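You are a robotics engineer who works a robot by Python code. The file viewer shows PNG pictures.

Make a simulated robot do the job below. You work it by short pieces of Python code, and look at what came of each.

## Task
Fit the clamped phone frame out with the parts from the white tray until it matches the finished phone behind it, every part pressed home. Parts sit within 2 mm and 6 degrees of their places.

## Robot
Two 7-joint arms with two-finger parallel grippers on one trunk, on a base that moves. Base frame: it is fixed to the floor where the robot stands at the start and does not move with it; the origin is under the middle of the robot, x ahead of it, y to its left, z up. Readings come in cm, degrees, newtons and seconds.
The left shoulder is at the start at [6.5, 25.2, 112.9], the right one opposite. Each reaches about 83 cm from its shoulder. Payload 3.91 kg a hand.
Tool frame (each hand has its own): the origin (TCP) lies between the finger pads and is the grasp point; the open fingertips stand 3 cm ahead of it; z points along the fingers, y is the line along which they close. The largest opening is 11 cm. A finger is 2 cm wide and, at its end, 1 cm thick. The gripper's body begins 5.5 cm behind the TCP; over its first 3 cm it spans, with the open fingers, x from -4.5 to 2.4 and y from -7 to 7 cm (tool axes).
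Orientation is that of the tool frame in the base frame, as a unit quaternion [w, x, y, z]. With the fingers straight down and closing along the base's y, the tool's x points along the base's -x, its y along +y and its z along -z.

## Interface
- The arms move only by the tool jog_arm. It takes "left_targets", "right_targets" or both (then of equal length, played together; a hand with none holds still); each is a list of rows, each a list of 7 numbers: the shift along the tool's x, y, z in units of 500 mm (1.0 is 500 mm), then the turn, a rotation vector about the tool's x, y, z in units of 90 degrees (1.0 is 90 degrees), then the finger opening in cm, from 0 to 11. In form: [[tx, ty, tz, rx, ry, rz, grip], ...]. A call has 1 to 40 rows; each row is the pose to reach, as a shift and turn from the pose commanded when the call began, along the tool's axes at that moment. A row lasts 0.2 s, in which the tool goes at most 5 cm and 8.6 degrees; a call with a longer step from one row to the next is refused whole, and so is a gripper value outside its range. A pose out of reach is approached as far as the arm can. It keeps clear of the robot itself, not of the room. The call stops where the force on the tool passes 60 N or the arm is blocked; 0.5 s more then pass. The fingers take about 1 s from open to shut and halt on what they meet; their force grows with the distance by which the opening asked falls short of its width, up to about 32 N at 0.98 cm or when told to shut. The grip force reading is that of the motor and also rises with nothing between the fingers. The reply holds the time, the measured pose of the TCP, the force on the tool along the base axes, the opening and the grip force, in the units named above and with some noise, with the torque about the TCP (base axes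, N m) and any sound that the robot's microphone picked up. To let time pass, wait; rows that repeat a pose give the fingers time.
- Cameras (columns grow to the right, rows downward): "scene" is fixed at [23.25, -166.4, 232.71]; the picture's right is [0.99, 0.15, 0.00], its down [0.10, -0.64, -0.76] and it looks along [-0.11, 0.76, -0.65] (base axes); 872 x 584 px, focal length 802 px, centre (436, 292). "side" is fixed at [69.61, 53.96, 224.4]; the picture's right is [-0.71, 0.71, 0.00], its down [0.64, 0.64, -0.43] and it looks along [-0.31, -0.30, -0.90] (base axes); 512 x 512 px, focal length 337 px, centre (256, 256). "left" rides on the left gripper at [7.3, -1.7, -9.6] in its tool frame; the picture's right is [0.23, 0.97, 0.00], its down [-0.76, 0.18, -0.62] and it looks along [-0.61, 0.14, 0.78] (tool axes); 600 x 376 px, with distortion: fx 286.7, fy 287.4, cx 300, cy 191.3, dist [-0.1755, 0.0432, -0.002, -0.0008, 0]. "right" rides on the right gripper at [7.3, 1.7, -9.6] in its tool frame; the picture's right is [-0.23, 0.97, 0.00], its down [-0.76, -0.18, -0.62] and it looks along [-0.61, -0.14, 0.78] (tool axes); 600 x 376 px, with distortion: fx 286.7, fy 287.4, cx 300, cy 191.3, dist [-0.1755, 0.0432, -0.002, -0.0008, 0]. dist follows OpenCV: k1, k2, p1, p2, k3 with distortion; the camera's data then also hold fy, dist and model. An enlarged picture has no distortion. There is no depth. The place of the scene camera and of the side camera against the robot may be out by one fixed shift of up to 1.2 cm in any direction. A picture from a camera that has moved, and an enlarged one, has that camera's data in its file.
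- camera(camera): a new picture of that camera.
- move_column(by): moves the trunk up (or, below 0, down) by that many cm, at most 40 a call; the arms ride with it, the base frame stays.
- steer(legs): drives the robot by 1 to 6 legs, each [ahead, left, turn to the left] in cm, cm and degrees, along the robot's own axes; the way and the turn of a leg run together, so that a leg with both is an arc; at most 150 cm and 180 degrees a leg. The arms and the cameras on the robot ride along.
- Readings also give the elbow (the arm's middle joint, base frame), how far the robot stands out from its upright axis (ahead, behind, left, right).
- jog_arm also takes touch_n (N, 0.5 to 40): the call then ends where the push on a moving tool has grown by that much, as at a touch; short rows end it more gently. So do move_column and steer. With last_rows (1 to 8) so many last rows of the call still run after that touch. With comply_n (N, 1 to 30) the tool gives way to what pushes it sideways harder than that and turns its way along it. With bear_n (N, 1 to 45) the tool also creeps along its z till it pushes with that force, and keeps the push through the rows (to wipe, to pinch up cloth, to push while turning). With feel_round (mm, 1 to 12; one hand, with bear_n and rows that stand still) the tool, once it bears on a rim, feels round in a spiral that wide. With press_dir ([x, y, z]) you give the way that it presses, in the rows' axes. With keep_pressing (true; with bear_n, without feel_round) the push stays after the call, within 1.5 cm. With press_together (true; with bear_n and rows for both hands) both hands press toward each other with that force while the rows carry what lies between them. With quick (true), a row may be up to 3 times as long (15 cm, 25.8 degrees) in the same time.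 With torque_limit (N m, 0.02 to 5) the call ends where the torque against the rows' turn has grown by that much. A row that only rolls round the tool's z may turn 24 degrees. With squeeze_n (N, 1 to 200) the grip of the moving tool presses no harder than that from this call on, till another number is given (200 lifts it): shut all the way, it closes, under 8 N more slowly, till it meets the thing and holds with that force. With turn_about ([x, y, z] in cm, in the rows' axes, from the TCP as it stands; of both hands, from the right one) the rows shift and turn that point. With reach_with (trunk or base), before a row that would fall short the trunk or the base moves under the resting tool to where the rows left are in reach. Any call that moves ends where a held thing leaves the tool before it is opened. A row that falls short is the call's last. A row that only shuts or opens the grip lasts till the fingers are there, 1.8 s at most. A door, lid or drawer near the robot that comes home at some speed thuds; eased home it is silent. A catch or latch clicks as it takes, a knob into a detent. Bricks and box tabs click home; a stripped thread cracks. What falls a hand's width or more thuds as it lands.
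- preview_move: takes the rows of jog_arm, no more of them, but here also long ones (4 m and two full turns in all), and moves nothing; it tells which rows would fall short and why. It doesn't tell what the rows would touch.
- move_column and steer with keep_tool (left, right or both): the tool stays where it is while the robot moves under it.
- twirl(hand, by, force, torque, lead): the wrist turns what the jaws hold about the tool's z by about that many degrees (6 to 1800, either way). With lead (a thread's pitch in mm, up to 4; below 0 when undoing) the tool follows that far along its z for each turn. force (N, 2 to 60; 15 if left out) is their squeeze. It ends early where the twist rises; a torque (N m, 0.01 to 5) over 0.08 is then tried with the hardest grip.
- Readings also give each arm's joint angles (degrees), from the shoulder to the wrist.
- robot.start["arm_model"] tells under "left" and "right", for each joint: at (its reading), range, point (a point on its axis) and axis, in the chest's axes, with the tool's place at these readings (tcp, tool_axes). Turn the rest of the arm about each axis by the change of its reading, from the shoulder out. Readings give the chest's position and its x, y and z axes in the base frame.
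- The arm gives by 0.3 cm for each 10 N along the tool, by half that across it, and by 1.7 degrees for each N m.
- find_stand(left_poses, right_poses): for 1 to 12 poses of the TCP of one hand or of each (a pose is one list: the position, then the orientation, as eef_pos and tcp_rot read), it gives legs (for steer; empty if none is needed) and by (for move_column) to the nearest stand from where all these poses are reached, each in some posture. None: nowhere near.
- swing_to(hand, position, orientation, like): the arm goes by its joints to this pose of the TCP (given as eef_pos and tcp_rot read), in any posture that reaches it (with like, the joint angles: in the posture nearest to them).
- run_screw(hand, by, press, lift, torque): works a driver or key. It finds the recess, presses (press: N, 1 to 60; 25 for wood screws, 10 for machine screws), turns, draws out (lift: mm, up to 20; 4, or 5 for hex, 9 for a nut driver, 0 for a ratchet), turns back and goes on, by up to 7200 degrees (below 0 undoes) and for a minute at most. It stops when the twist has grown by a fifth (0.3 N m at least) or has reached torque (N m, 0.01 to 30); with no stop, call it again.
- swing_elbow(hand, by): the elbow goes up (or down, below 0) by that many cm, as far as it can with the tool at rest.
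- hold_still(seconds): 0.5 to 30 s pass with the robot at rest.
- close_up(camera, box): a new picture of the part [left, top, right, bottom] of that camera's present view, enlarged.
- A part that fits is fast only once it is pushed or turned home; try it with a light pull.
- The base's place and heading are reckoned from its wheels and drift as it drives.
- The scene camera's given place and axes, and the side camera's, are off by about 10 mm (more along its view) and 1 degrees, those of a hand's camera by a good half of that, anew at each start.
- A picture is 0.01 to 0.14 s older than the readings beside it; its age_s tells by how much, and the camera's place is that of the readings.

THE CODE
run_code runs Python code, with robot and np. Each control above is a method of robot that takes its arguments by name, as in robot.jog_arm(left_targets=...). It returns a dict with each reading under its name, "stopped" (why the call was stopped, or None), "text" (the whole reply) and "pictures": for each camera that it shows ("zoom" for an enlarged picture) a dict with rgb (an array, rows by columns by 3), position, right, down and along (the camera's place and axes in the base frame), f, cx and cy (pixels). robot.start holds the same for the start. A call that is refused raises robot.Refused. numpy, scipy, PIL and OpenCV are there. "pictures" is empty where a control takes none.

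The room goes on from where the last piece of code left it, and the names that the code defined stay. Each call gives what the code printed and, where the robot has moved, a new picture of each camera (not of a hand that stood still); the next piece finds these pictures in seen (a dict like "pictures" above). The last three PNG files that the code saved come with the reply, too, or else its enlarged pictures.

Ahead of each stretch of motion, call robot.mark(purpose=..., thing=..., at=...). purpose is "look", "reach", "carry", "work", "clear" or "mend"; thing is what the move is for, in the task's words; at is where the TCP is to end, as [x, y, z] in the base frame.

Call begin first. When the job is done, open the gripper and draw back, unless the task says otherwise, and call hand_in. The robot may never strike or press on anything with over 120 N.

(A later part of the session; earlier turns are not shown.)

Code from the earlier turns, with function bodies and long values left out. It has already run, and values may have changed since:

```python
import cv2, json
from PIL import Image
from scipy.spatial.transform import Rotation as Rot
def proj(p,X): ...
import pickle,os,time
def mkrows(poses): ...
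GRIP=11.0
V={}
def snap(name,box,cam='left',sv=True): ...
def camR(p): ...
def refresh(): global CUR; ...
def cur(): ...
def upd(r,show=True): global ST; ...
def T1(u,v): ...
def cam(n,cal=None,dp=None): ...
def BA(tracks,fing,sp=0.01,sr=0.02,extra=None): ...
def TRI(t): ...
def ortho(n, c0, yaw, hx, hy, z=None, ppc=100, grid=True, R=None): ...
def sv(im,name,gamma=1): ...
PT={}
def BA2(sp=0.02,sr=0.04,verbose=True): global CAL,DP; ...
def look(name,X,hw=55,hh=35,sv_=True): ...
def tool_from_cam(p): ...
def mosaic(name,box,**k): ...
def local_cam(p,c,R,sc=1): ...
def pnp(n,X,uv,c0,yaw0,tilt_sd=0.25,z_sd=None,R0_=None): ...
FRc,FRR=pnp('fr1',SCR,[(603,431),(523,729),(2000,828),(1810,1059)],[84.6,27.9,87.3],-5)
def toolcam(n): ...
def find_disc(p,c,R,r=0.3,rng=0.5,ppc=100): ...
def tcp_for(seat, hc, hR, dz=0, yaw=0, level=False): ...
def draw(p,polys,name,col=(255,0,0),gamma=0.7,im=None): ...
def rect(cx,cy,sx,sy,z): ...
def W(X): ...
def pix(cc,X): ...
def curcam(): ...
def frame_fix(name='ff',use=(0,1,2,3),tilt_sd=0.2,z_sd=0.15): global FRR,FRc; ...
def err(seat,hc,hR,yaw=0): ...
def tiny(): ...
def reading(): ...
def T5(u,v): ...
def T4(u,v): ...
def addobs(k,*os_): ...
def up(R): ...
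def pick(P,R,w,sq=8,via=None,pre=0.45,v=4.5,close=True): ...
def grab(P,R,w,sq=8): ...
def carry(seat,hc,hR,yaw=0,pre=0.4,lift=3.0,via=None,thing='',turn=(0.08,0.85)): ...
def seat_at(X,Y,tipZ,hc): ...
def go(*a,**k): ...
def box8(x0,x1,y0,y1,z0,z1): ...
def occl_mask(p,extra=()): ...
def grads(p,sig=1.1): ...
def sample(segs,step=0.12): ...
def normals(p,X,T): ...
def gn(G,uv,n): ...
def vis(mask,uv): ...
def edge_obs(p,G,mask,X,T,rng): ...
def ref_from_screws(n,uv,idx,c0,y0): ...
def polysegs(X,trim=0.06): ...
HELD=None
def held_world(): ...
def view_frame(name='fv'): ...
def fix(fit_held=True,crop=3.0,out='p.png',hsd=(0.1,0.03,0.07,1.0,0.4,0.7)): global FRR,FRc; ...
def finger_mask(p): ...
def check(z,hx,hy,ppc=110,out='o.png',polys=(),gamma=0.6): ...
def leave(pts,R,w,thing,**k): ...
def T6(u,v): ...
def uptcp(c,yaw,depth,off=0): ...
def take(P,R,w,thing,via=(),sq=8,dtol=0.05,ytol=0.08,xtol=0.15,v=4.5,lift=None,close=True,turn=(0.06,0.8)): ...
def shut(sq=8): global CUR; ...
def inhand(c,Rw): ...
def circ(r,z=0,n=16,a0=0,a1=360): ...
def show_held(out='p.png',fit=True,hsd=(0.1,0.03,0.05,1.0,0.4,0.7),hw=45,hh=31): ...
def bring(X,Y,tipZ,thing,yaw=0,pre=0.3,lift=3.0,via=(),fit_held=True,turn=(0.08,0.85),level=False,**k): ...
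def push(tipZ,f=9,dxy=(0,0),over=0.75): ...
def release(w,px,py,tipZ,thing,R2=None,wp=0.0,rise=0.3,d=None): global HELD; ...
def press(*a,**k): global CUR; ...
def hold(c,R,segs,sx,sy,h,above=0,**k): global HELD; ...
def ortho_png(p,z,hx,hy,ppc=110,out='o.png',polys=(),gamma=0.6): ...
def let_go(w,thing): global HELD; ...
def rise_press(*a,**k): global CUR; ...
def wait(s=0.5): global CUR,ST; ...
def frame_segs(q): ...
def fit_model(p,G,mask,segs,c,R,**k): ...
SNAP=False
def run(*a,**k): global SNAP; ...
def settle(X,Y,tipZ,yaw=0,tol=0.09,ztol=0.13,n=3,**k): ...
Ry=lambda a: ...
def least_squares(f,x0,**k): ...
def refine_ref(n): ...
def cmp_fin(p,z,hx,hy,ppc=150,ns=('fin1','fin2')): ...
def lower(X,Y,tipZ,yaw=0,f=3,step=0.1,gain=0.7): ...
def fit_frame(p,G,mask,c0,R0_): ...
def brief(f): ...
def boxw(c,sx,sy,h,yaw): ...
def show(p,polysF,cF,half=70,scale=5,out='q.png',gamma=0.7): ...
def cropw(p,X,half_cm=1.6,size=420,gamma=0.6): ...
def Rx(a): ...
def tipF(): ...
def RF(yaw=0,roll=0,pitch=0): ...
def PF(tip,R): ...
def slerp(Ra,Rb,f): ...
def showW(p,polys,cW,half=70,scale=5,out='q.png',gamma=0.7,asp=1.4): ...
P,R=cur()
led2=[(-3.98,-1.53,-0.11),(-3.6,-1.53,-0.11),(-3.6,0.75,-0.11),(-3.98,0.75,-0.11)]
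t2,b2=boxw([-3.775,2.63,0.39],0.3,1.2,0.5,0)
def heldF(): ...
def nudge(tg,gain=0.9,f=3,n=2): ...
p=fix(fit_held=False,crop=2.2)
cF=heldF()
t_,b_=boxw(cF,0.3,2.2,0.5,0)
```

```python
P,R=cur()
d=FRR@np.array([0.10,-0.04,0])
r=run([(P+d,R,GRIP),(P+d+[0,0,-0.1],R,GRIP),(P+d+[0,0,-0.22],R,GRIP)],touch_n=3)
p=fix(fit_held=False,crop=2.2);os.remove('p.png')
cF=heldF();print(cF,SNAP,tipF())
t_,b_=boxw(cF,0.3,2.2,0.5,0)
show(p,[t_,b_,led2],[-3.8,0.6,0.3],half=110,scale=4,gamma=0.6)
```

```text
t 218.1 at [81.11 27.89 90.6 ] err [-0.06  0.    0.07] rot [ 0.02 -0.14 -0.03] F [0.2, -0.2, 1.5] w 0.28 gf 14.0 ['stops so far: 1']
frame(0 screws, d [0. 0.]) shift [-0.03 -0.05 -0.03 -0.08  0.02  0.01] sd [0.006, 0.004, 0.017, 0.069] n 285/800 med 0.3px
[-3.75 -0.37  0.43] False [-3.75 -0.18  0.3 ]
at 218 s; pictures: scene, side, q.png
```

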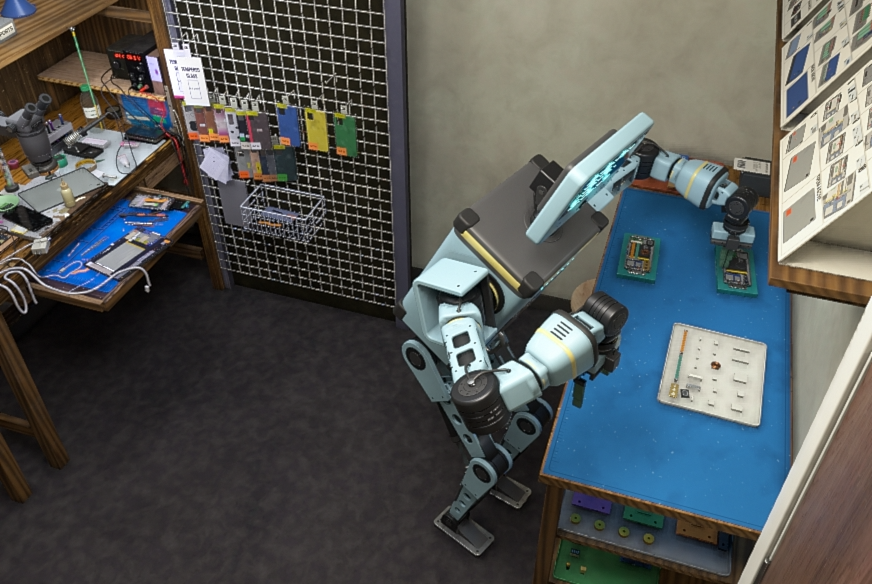

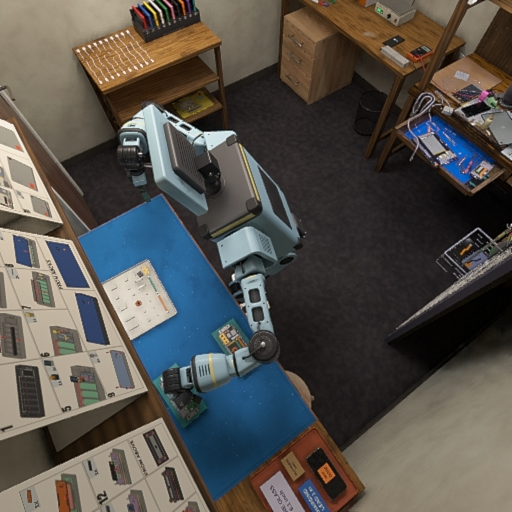

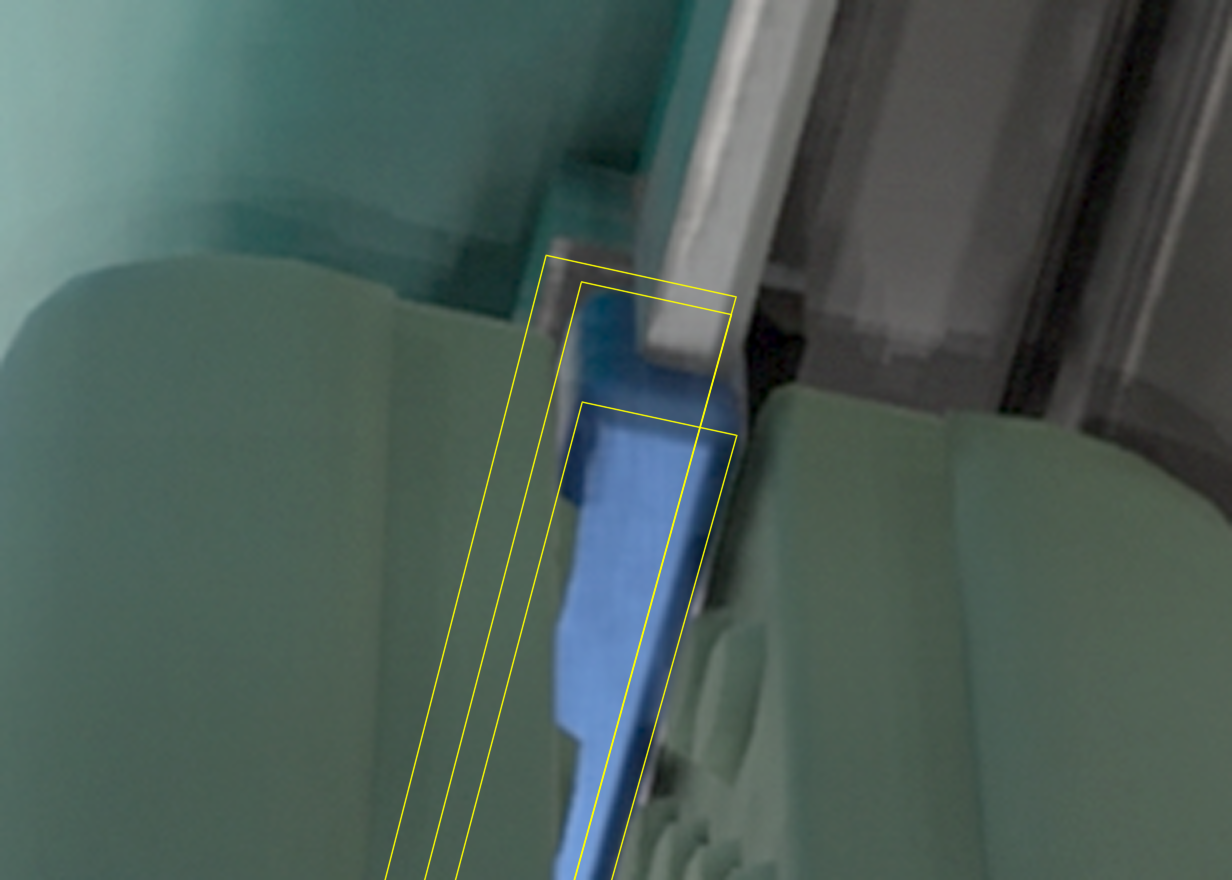

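```python
let_go(0.85,'blue button')
print(SNAP)
p=fix(fit_held=False,crop=2.2);os.remove('p.png')
t_,b_=boxw([-3.775,-0.39,0.39],0.3,2.2,0.5,0)
show(p,[t_,led2],[-3.8,-0.2,0.3],half=200,scale=2,gamma=0.6)
```

```text
t 218.7 at [81.07 27.89 90.6 ] err [-0.04  0.    0.  ] rot [-0.   -0.01  0.  ] F [-0.8, 1.0, 2.5] w 0.91 gf 0.1 ['stops so far: 1']
False
frame(0 screws, d [0. 0.]) shift [-0.    0.01 -0.03 -0.06  0.04  0.  ] sd [0.006, 0.004, 0.016, 0.066] n 306/800 med 0.3px
at 219 s; pictures: scene, left, side, q.png
```

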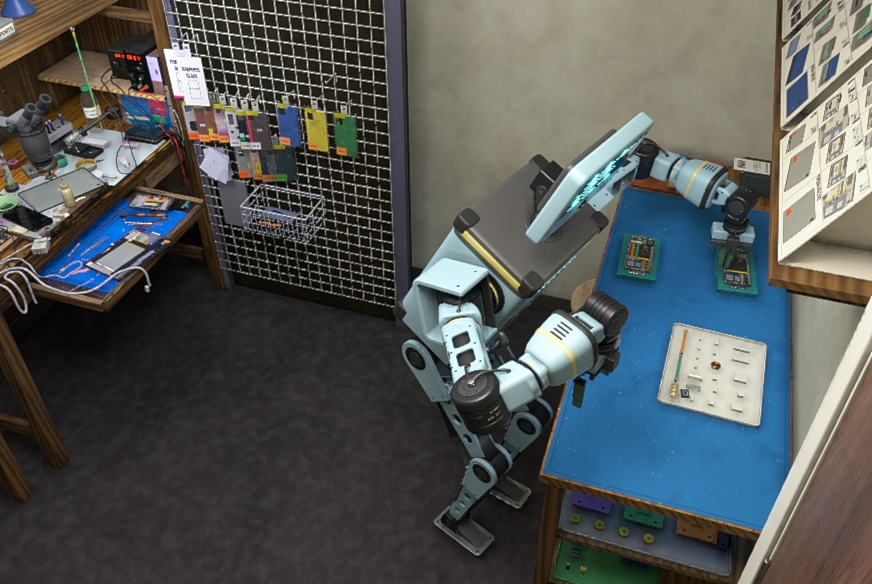

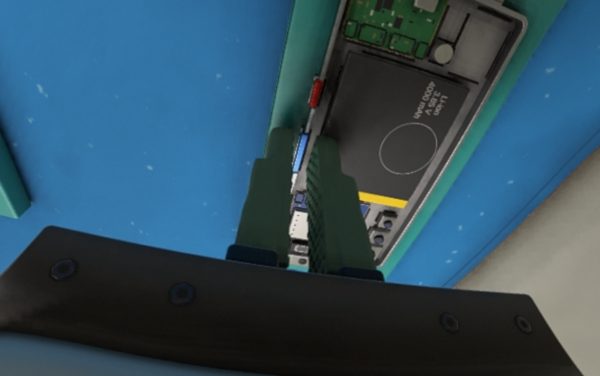

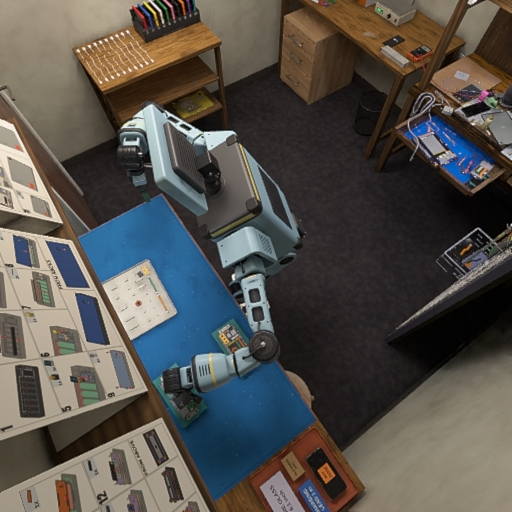

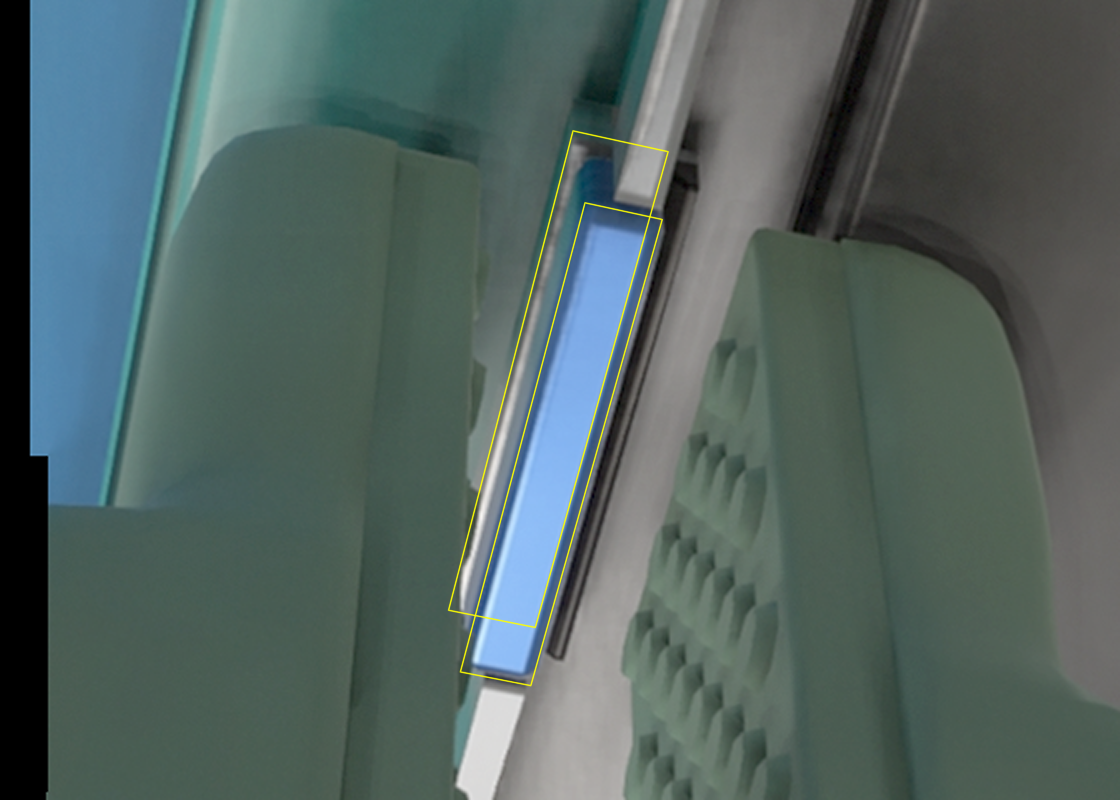

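```python
ok=rise_press(-3.80,-0.39,0.40,'blue button',f=10)
print('snap',ok)
p=fix(fit_held=False,crop=2.2);print(tipF())
```

```text
t 220.8 at [81.14 27.61 90.81] err [ 0.06 -0.13  1.05] rot [-0.09 -0.05  0.05] F [-0.3, 0.1, 2.6] w 0.0 gf 23.7 ['heard: snap', 'stops so far: 1', 'stopped in row 8 (left hand): the force on the tool changed ']
  tip at [-3.72 -0.52  0.51] SNAP
snap True
frame(0 screws, d [0. 0.]) shift [-0.09 -0.02  0.02  0.02  0.04 -0.  ] sd [0.007, 0.004, 0.017, 0.076] n 296/800 med 0.5px
[-3.64 -0.48  0.38]
at 221 s; pictures: scene, left, side, p.png
```

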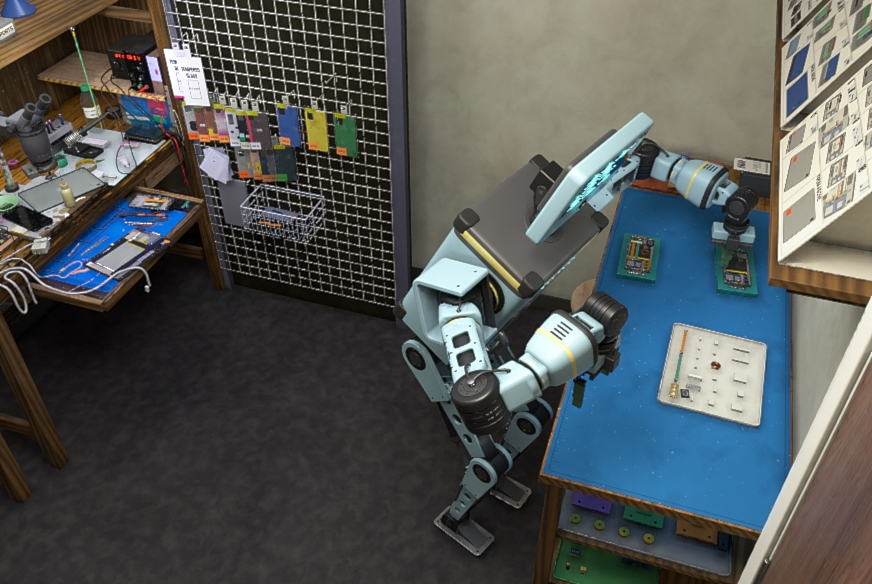

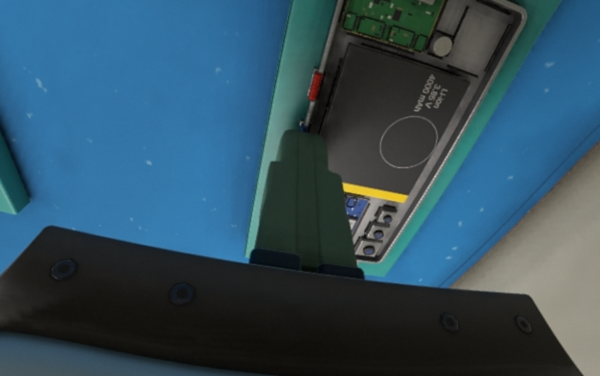

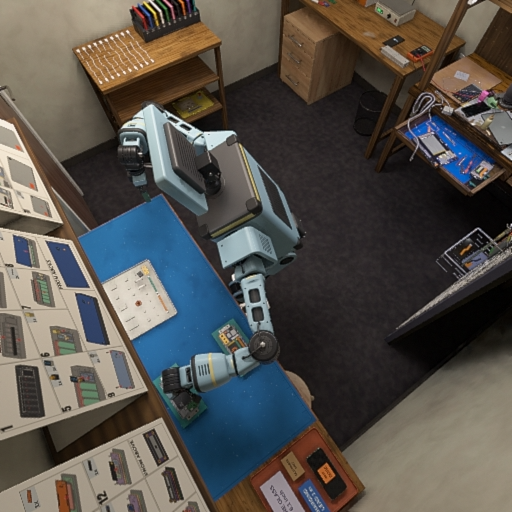

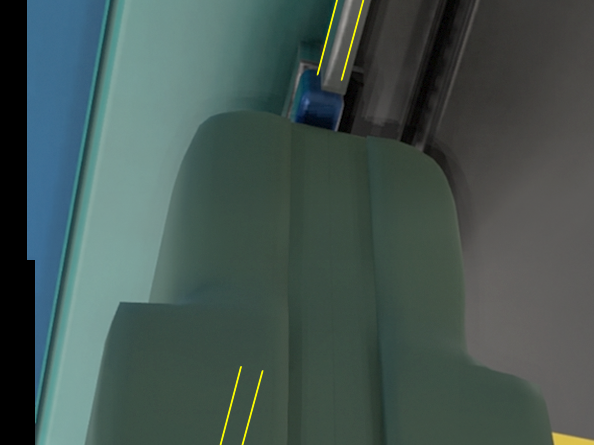

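```python
def tpress(tg,R2,f,thing,clear=0.9,over=1.2,purpose='work'):
    P,R=cur();t0=tipF();tg=np.array(tg,float)
    robot.mark(purpose=purpose,thing=thing,at=list(PF(tg,R2)))
    zc=max(t0[2],tg[2])+clear
    ang=np.degrees(np.linalg.norm(Rot.from_matrix(R2@R.T).as_rotvec()))
    dist=np.linalg.norm((tg-t0)[:2])
    n=int(max(2,np.ceil(ang/7.5),np.ceil(dist/1.6)))
    poses=[(PF(t0+[0,0,0.4],R),R,GRIP)]
    for i in range(1,n+1):
        s=i/n;Ri=slerp(R,R2,s);xy=t0[:2]+(tg[:2]-t0[:2])*(3*s*s-2*s**3)
        z=zc if i<n else tg[2]+0.7
        poses.append((PF([xy[0],xy[1],z],Ri),Ri,0.0))
    for dz in [0.35,0.12]+list(np.arange(-0.03,-over,-0.13)): poses.append((PF(tg+[0,0,dz],R2),R2,0.0))
    r=run(poses,touch_n=f)
    print('  tip',tipF(),'SNAP' if SNAP else 'no snap')
    return SNAP
t_,b_=boxw([-3.775,2.63,0.39],0.3,1.2,0.5,0)
show(p,[t_],[-3.8,2.63,0.3],half=130,scale=3,gamma=0.6,out='q2.png')
ok=tpress([-3.8,3.55,0.55],RF(-90,roll=6),20,'red button',over=1.4)
p=fix(fit_held=False,crop=2.2);print(tipF())
```

```text
t 225.7 at [81.37 31.46 90.82] err [0.04 0.14 1.26] rot [-0.29 -0.58  0.08] F [-0.2, 0.4, 3.1] w 0.0 gf 23.5 ['stops so far: 1', 'stopped in row 17 (left hand): the force on the tool changed']
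  tip [-3.74  3.68  0.48] no snap
frame(2 screws, d [ 0.04 -0.03]) shift [ 0.01 -0.   -0.01  0.02  0.06 -0.07] sd [0.008, 0.002, 0.018, 0.041] n 369/800 med 0.3px
[-3.87  3.68  0.52]
at 226 s; pictures: scene, left, side, q2.png, p.png
```

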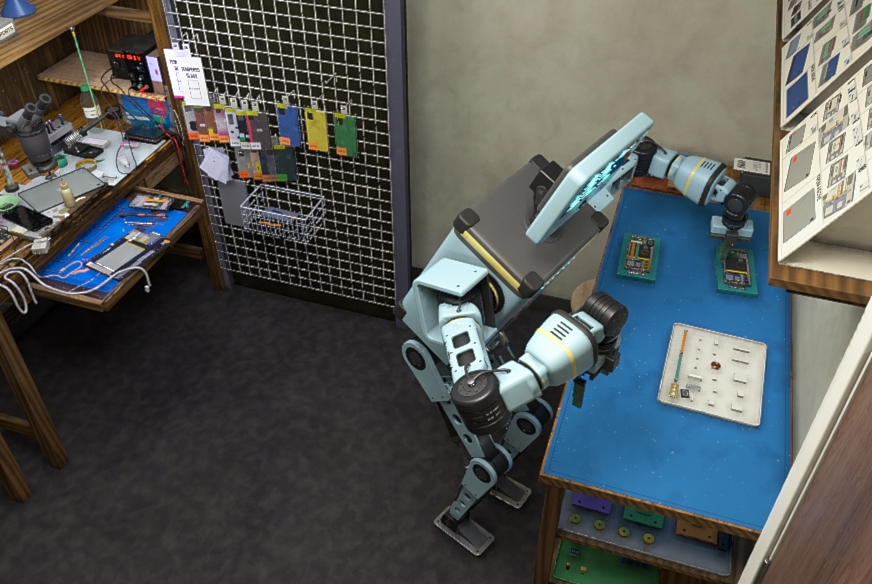

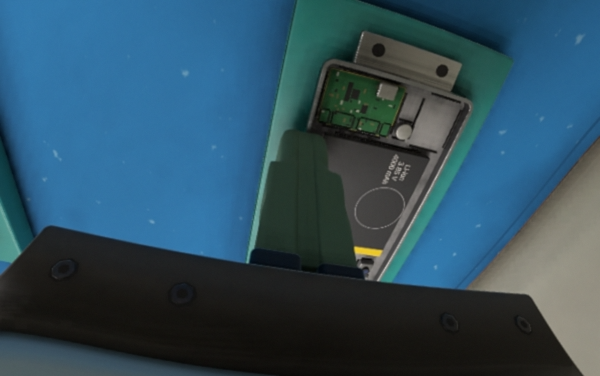

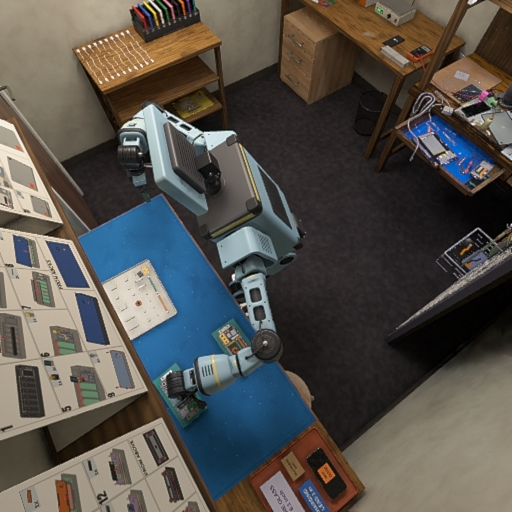

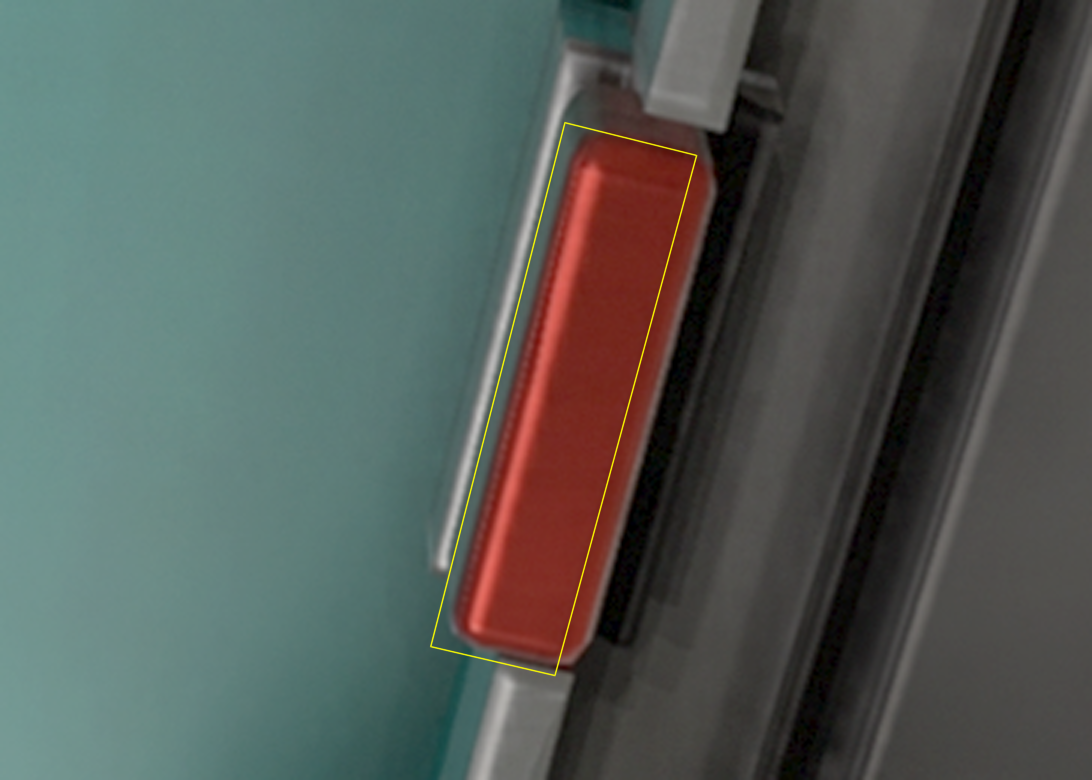

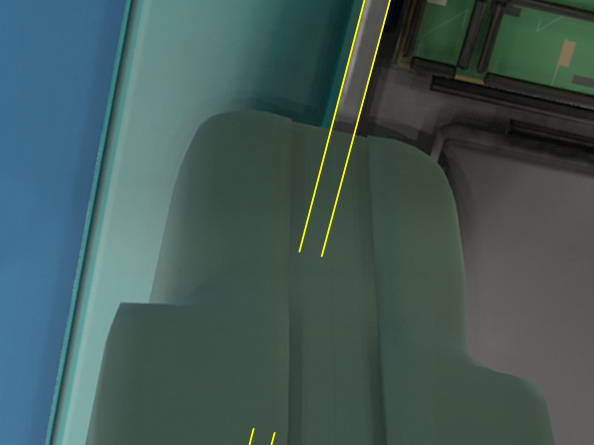

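```python
for k in PT:
    if k.startswith('T') and not k.startswith(('Tch','Tbat','Tmb')): print(k,np.round(PT[k],2),end='; ')
ps=robot.camera(camera='side')['pictures']['side']
uv=np.array(proj(ps,np.array([74,-14,86.0]))).ravel();print(uv)
z=robot.close_up(camera='side',box=[int(uv[0]-43),int(uv[1]-43),int(uv[0]+43),int(uv[1]+43)])['pictures']['zoom']
Image.fromarray(cv2.resize(z['rgb'],None,fx=2,fy=2,interpolation=cv2.INTER_CUBIC)).save('a.png')
ims=[]
for n in ('tr1','tr7'):
    ims.append(ortho(V[n],np.array([74,-14,86.16]),-12.7,(-13,11),(-15,15),z=86.16,ppc=40))
Image.fromarray(np.vstack(ims)).save('b.png')
```

```text
Tmc1 [73.99 -8.35 86.65]; Tmc2 [74.22 -7.31 86.65]; Tmc3 [75.27 -7.55 86.65]; Tmc4 [75.03 -8.59 86.66]; Tor0 [71.06 -7.07 86.66]; Tor1 [70.4  -6.92 86.66]; Tor2 [70.54 -6.26 86.66]; Tor3 [71.2  -6.41 86.66]; TshL_d1 [ 70.75 -26.2   86.43]; TshL_d5 [ 71.1  -24.63  86.43]; TshL_d6 [ 72.22 -26.54  86.43]; TshL_d10 [ 72.57 -24.96  86.43]; Tbc1 [ 72.31 -21.9   86.65]; Tbc2 [ 72.6  -20.57  86.65]; Tbc4 [ 73.64 -22.19  86.64]; Tbcl [ 73.12 -21.39  86.92]; Tss1 [ 73.89 -18.19  86.46]; Tss2 [ 74.12 -17.32  86.46]; Tss3 [ 75.13 -17.59  85.85]; Tss4 [ 74.9  -18.47  85.85]; TB1 [ 78.2  -17.03  86.15]; TB2 [ 78.75 -14.58  86.15]; TB3 [ 81.74 -15.25  86.15]; TB4 [ 81.18 -17.68  86.15]; Tb1 [ 78.37 -22.36  86.15]; Tb2 [ 78.73 -20.62  86.15]; Tb3 [ 80.1  -20.91  86.15]; Tcoil [ 74.29 -12.6   86.27]; TbrW2 [ 70.13 -18.03  86.67]; Tmcl [74.63 -7.94 86.9 ]; Tpost1 [ 72.97 -17.51  86.13]; Tpost2 [ 73.06 -17.01  86.19]; Tear1 [ 73.43 -28.52  85.89]; TBf [ 78.76 -14.57  85.47]; TbrW1 [ 67.11 -17.35  86.67]; TbrG1 [ 66.26 -20.85  86.67]; TbrG2 [ 69.28 -21.55  86.67]; Tsp1 [ 64.68 -24.48  85.93]; Tsp3 [ 66.66 -21.97  85.92]; Tsp4 [ 66.63 -24.52  85.91]; Tsp2 [ 64.72 -21.96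  85.92]; Tbl1 [ 66.86 -25.9   86.66]; Tbl2 [ 67.32 -23.75  86.67]; Tbl3 [ 67.56 -23.87  86.66]; Tbl4 [ 67.11 -25.94  86.66]; Tof1 [68.32 -1.13 86.63]; Tof2 [67.48 -0.96 86.64]; Tof3 [67.57 -0.51 86.64]; Tof4 [68.42 -0.69 86.64]; [136.24 300.81]
at 226 s; pictures: a.png, b.png
```

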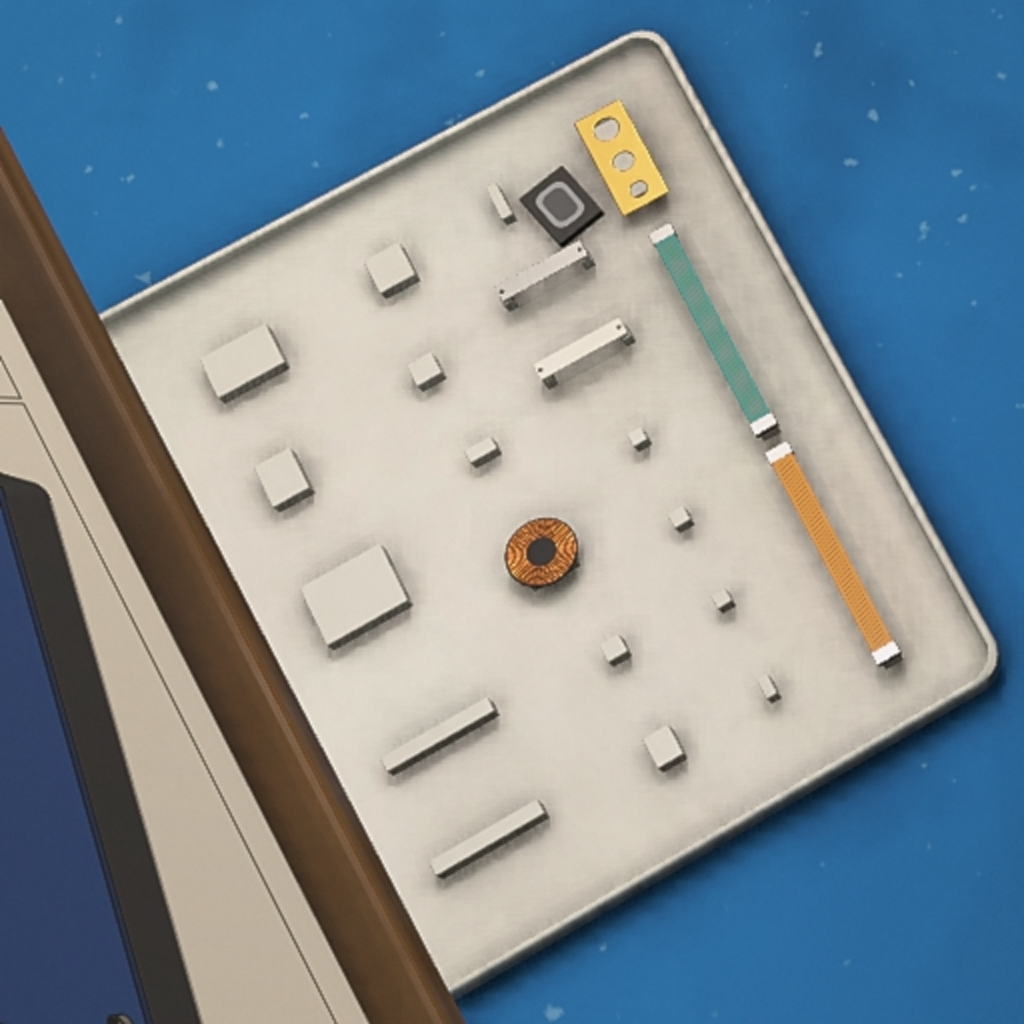

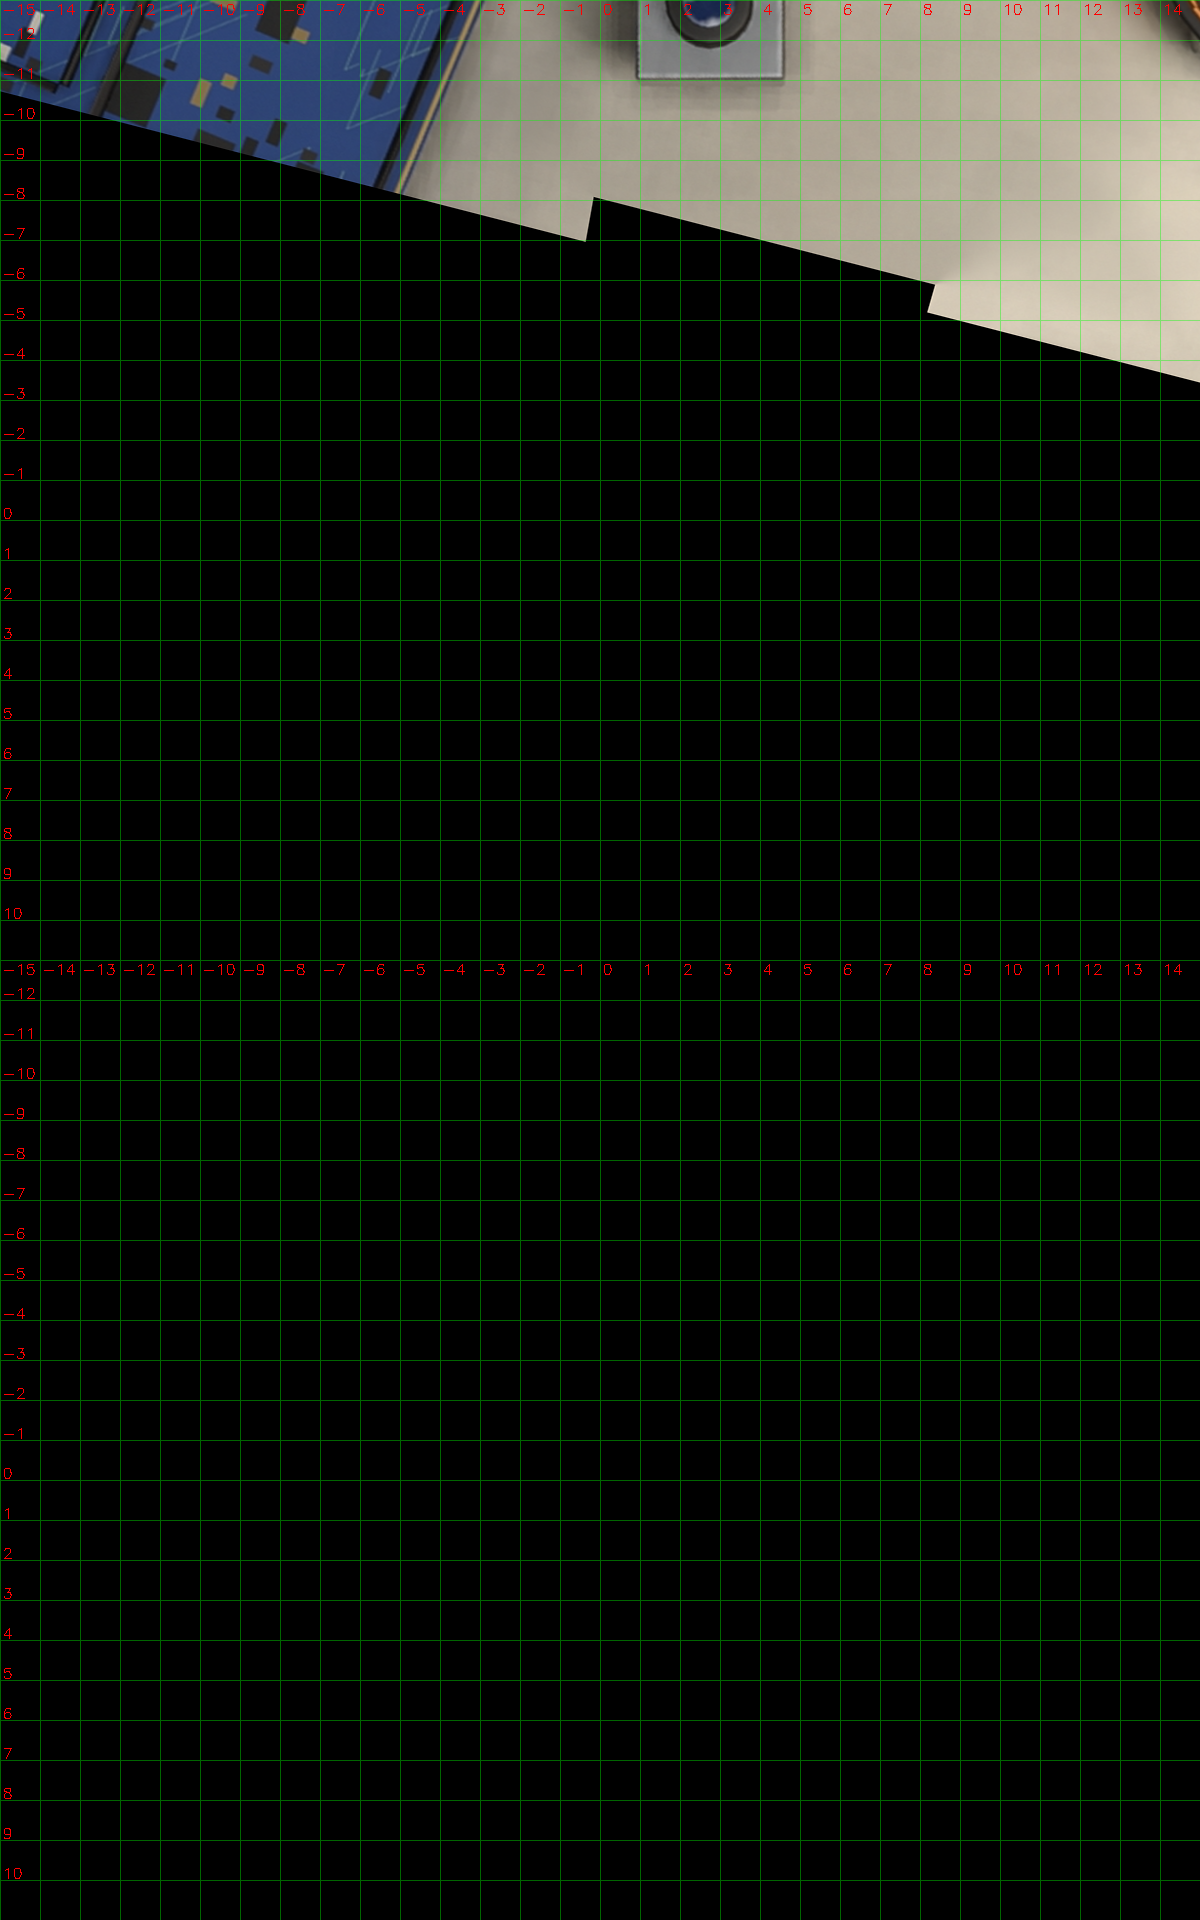

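```python
P,R=cur();t0=tipF();R2=RF(-90);tg=np.array([-3.77,2.63,0.33])
robot.mark(purpose='mend',thing='red button',at=list(PF(tg,R2)))
Rm=slerp(R,R2,0.5)
poses=[(PF(t0+[0,0,0.45],R),R,0.0),(PF([-3.8,3.1,1.2],Rm),Rm,0.5),(PF(tg+[0,0,0.8],R2),R2,1.0),(PF(tg+[0,0,0.55],R2),R2,1.0),(PF(tg+[0,0,0.4],R2),R2,1.0)]
r=run(poses,squeeze_n=200)
p=fix(fit_held=False,crop=2.2);os.remove('p.png');print(tipF())
t_,b_=boxw([-3.775,2.63,0.39],0.3,1.2,0.5,0)
show(p,[t_],[-3.8,2.63,0.3],half=170,scale=2.5,gamma=0.6)
```

```text
t 227.0 at [81.38 30.72 91.  ] err [-0.05  0.02 -0.05] rot [0.41 0.35 0.1 ] F [0.2, 0.8, -0.6] w 1.0 gf 0.0 ['stops so far: 1']
frame(2 screws, d [0.08 0.08]) shift [-0.   -0.    0.01  0.06  0.13 -0.1 ] sd [0.006, 0.002, 0.016, 0.033] n 425/800 med 0.3px
[-3.86  2.55  0.66]
at 227 s; pictures: scene, left, side, q.png
```

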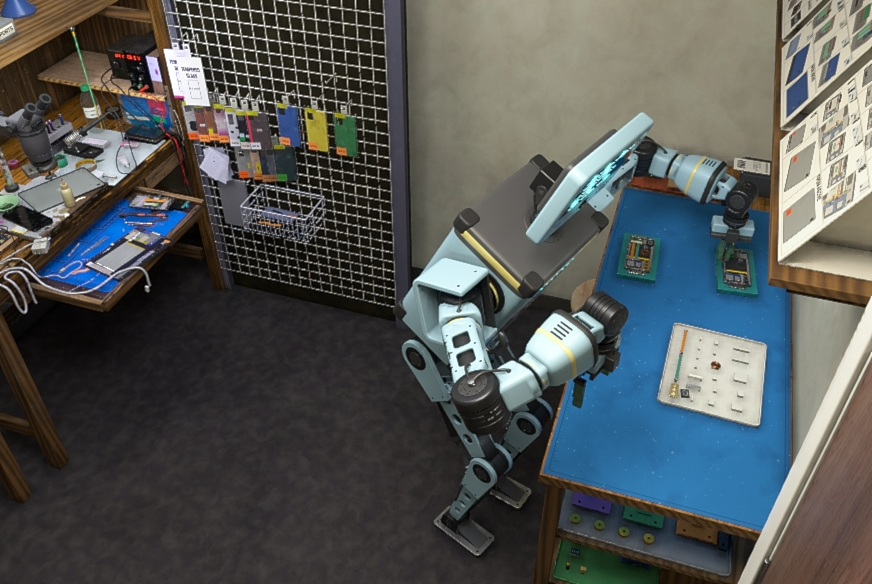

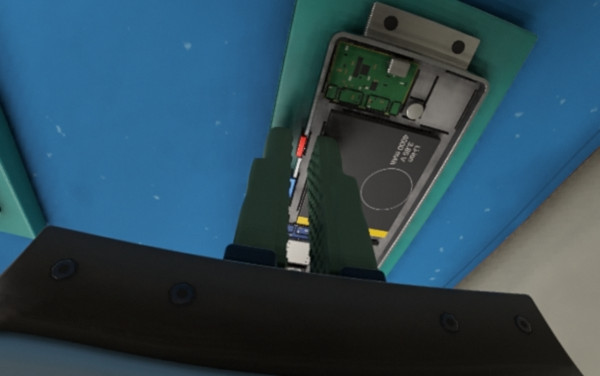

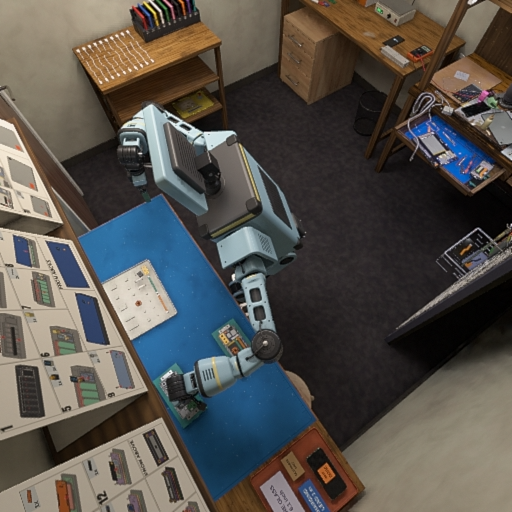

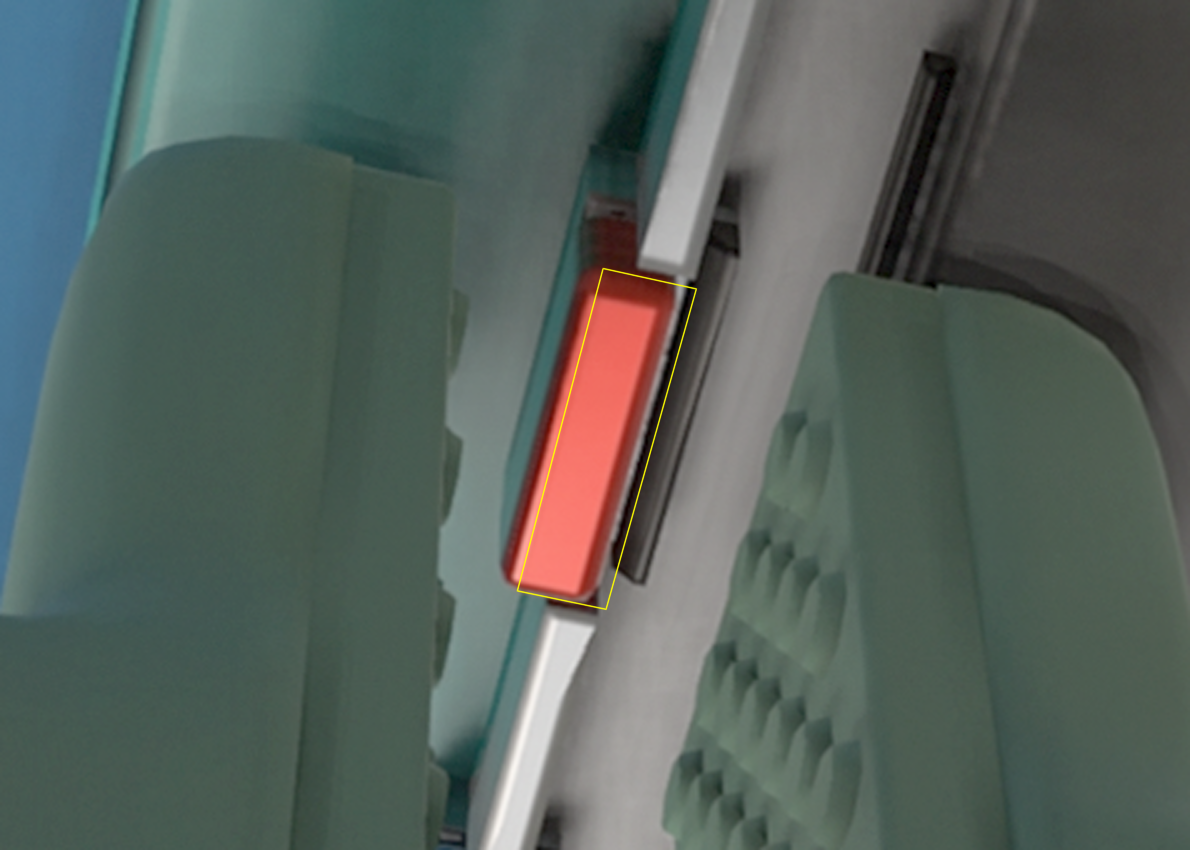

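```python
P,R=cur();d=FRR@(np.array([-3.755,2.63,0.26])-tipF())
r=run([(P+d*np.array([1,1,f]),R,GRIP) for f in (0.4,0.75,1.0)],touch_n=2)
p=fix(fit_held=False,crop=2.2);os.remove('p.png');print(tipF())
show(p,[t_],[-3.8,2.63,0.3],half=170,scale=2.5,gamma=0.6)
```

```text
t 228.4 at [81.59 30.73 90.68] err [ 0.09 -0.06  0.08] rot [-0.01 -0.01 -0.01] F [0.1, -0.3, -0.5] w 1.0 gf 0.2 ['stops so far: 1', 'stopped in row 3 (left hand): the force on the tool changed ']
frame(2 screws, d [0.1  0.02]) shift [-0.01  0.    0.01  0.04  0.14 -0.09] sd [0.007, 0.002, 0.016, 0.037] n 411/800 med 0.3px
[-3.68  2.63  0.33]
at 228 s; pictures: scene, left, side, q.png
```

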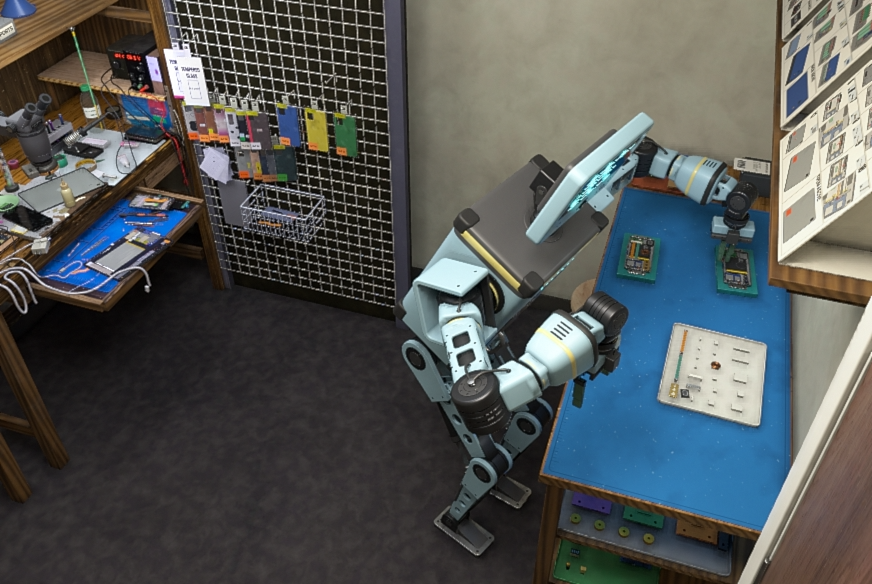

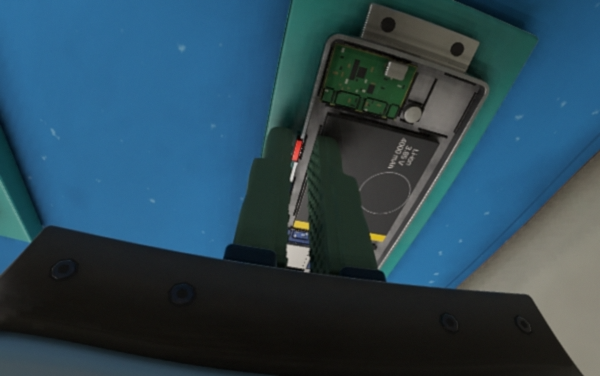

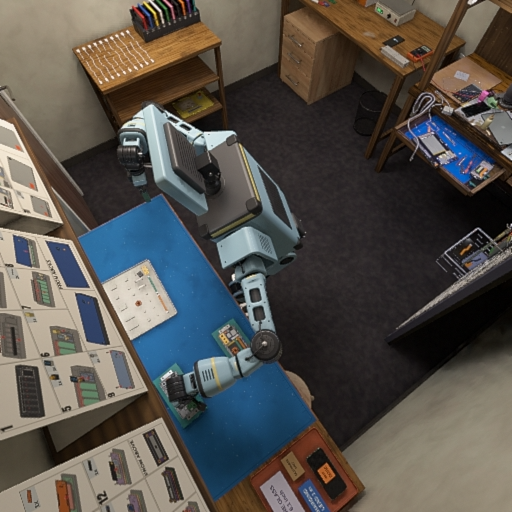

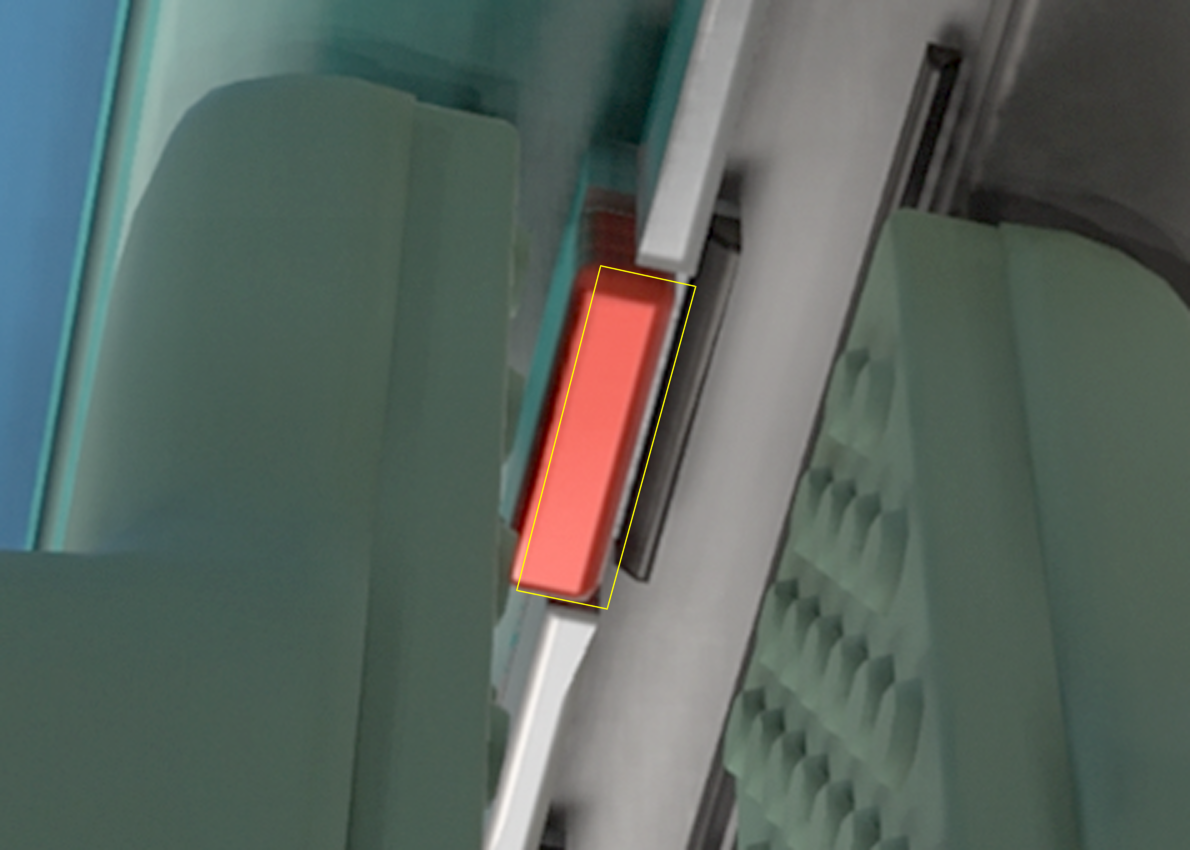

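```python
P,R=cur();d=FRR@np.array([-0.10,0,0])
r=run([(P+d,R,GRIP),(P+d,R,0.0)],squeeze_n=12)
p=fix(fit_held=False,crop=2.2);os.remove('p.png');print(tipF())
show(p,[t_],[-3.8,2.9,0.3],half=130,scale=3,gamma=0.5)
```

```text
t 229.2 at [81.41 30.72 90.67] err [-0.08 -0.01 -0.01] rot [-0.03 -0.09  0.  ] F [1.3, -0.5, 0.4] w 0.22 gf 31.7 ['stops so far: 1']
frame(2 screws, d [-0.02 -0.01]) shift [ 0.01 -0.   -0.    0.09  0.12 -0.08] sd [0.007, 0.002, 0.017, 0.037] n 404/800 med 0.3px
[-3.75  2.66  0.34]
at 229 s; pictures: scene, left, side, q.png
```

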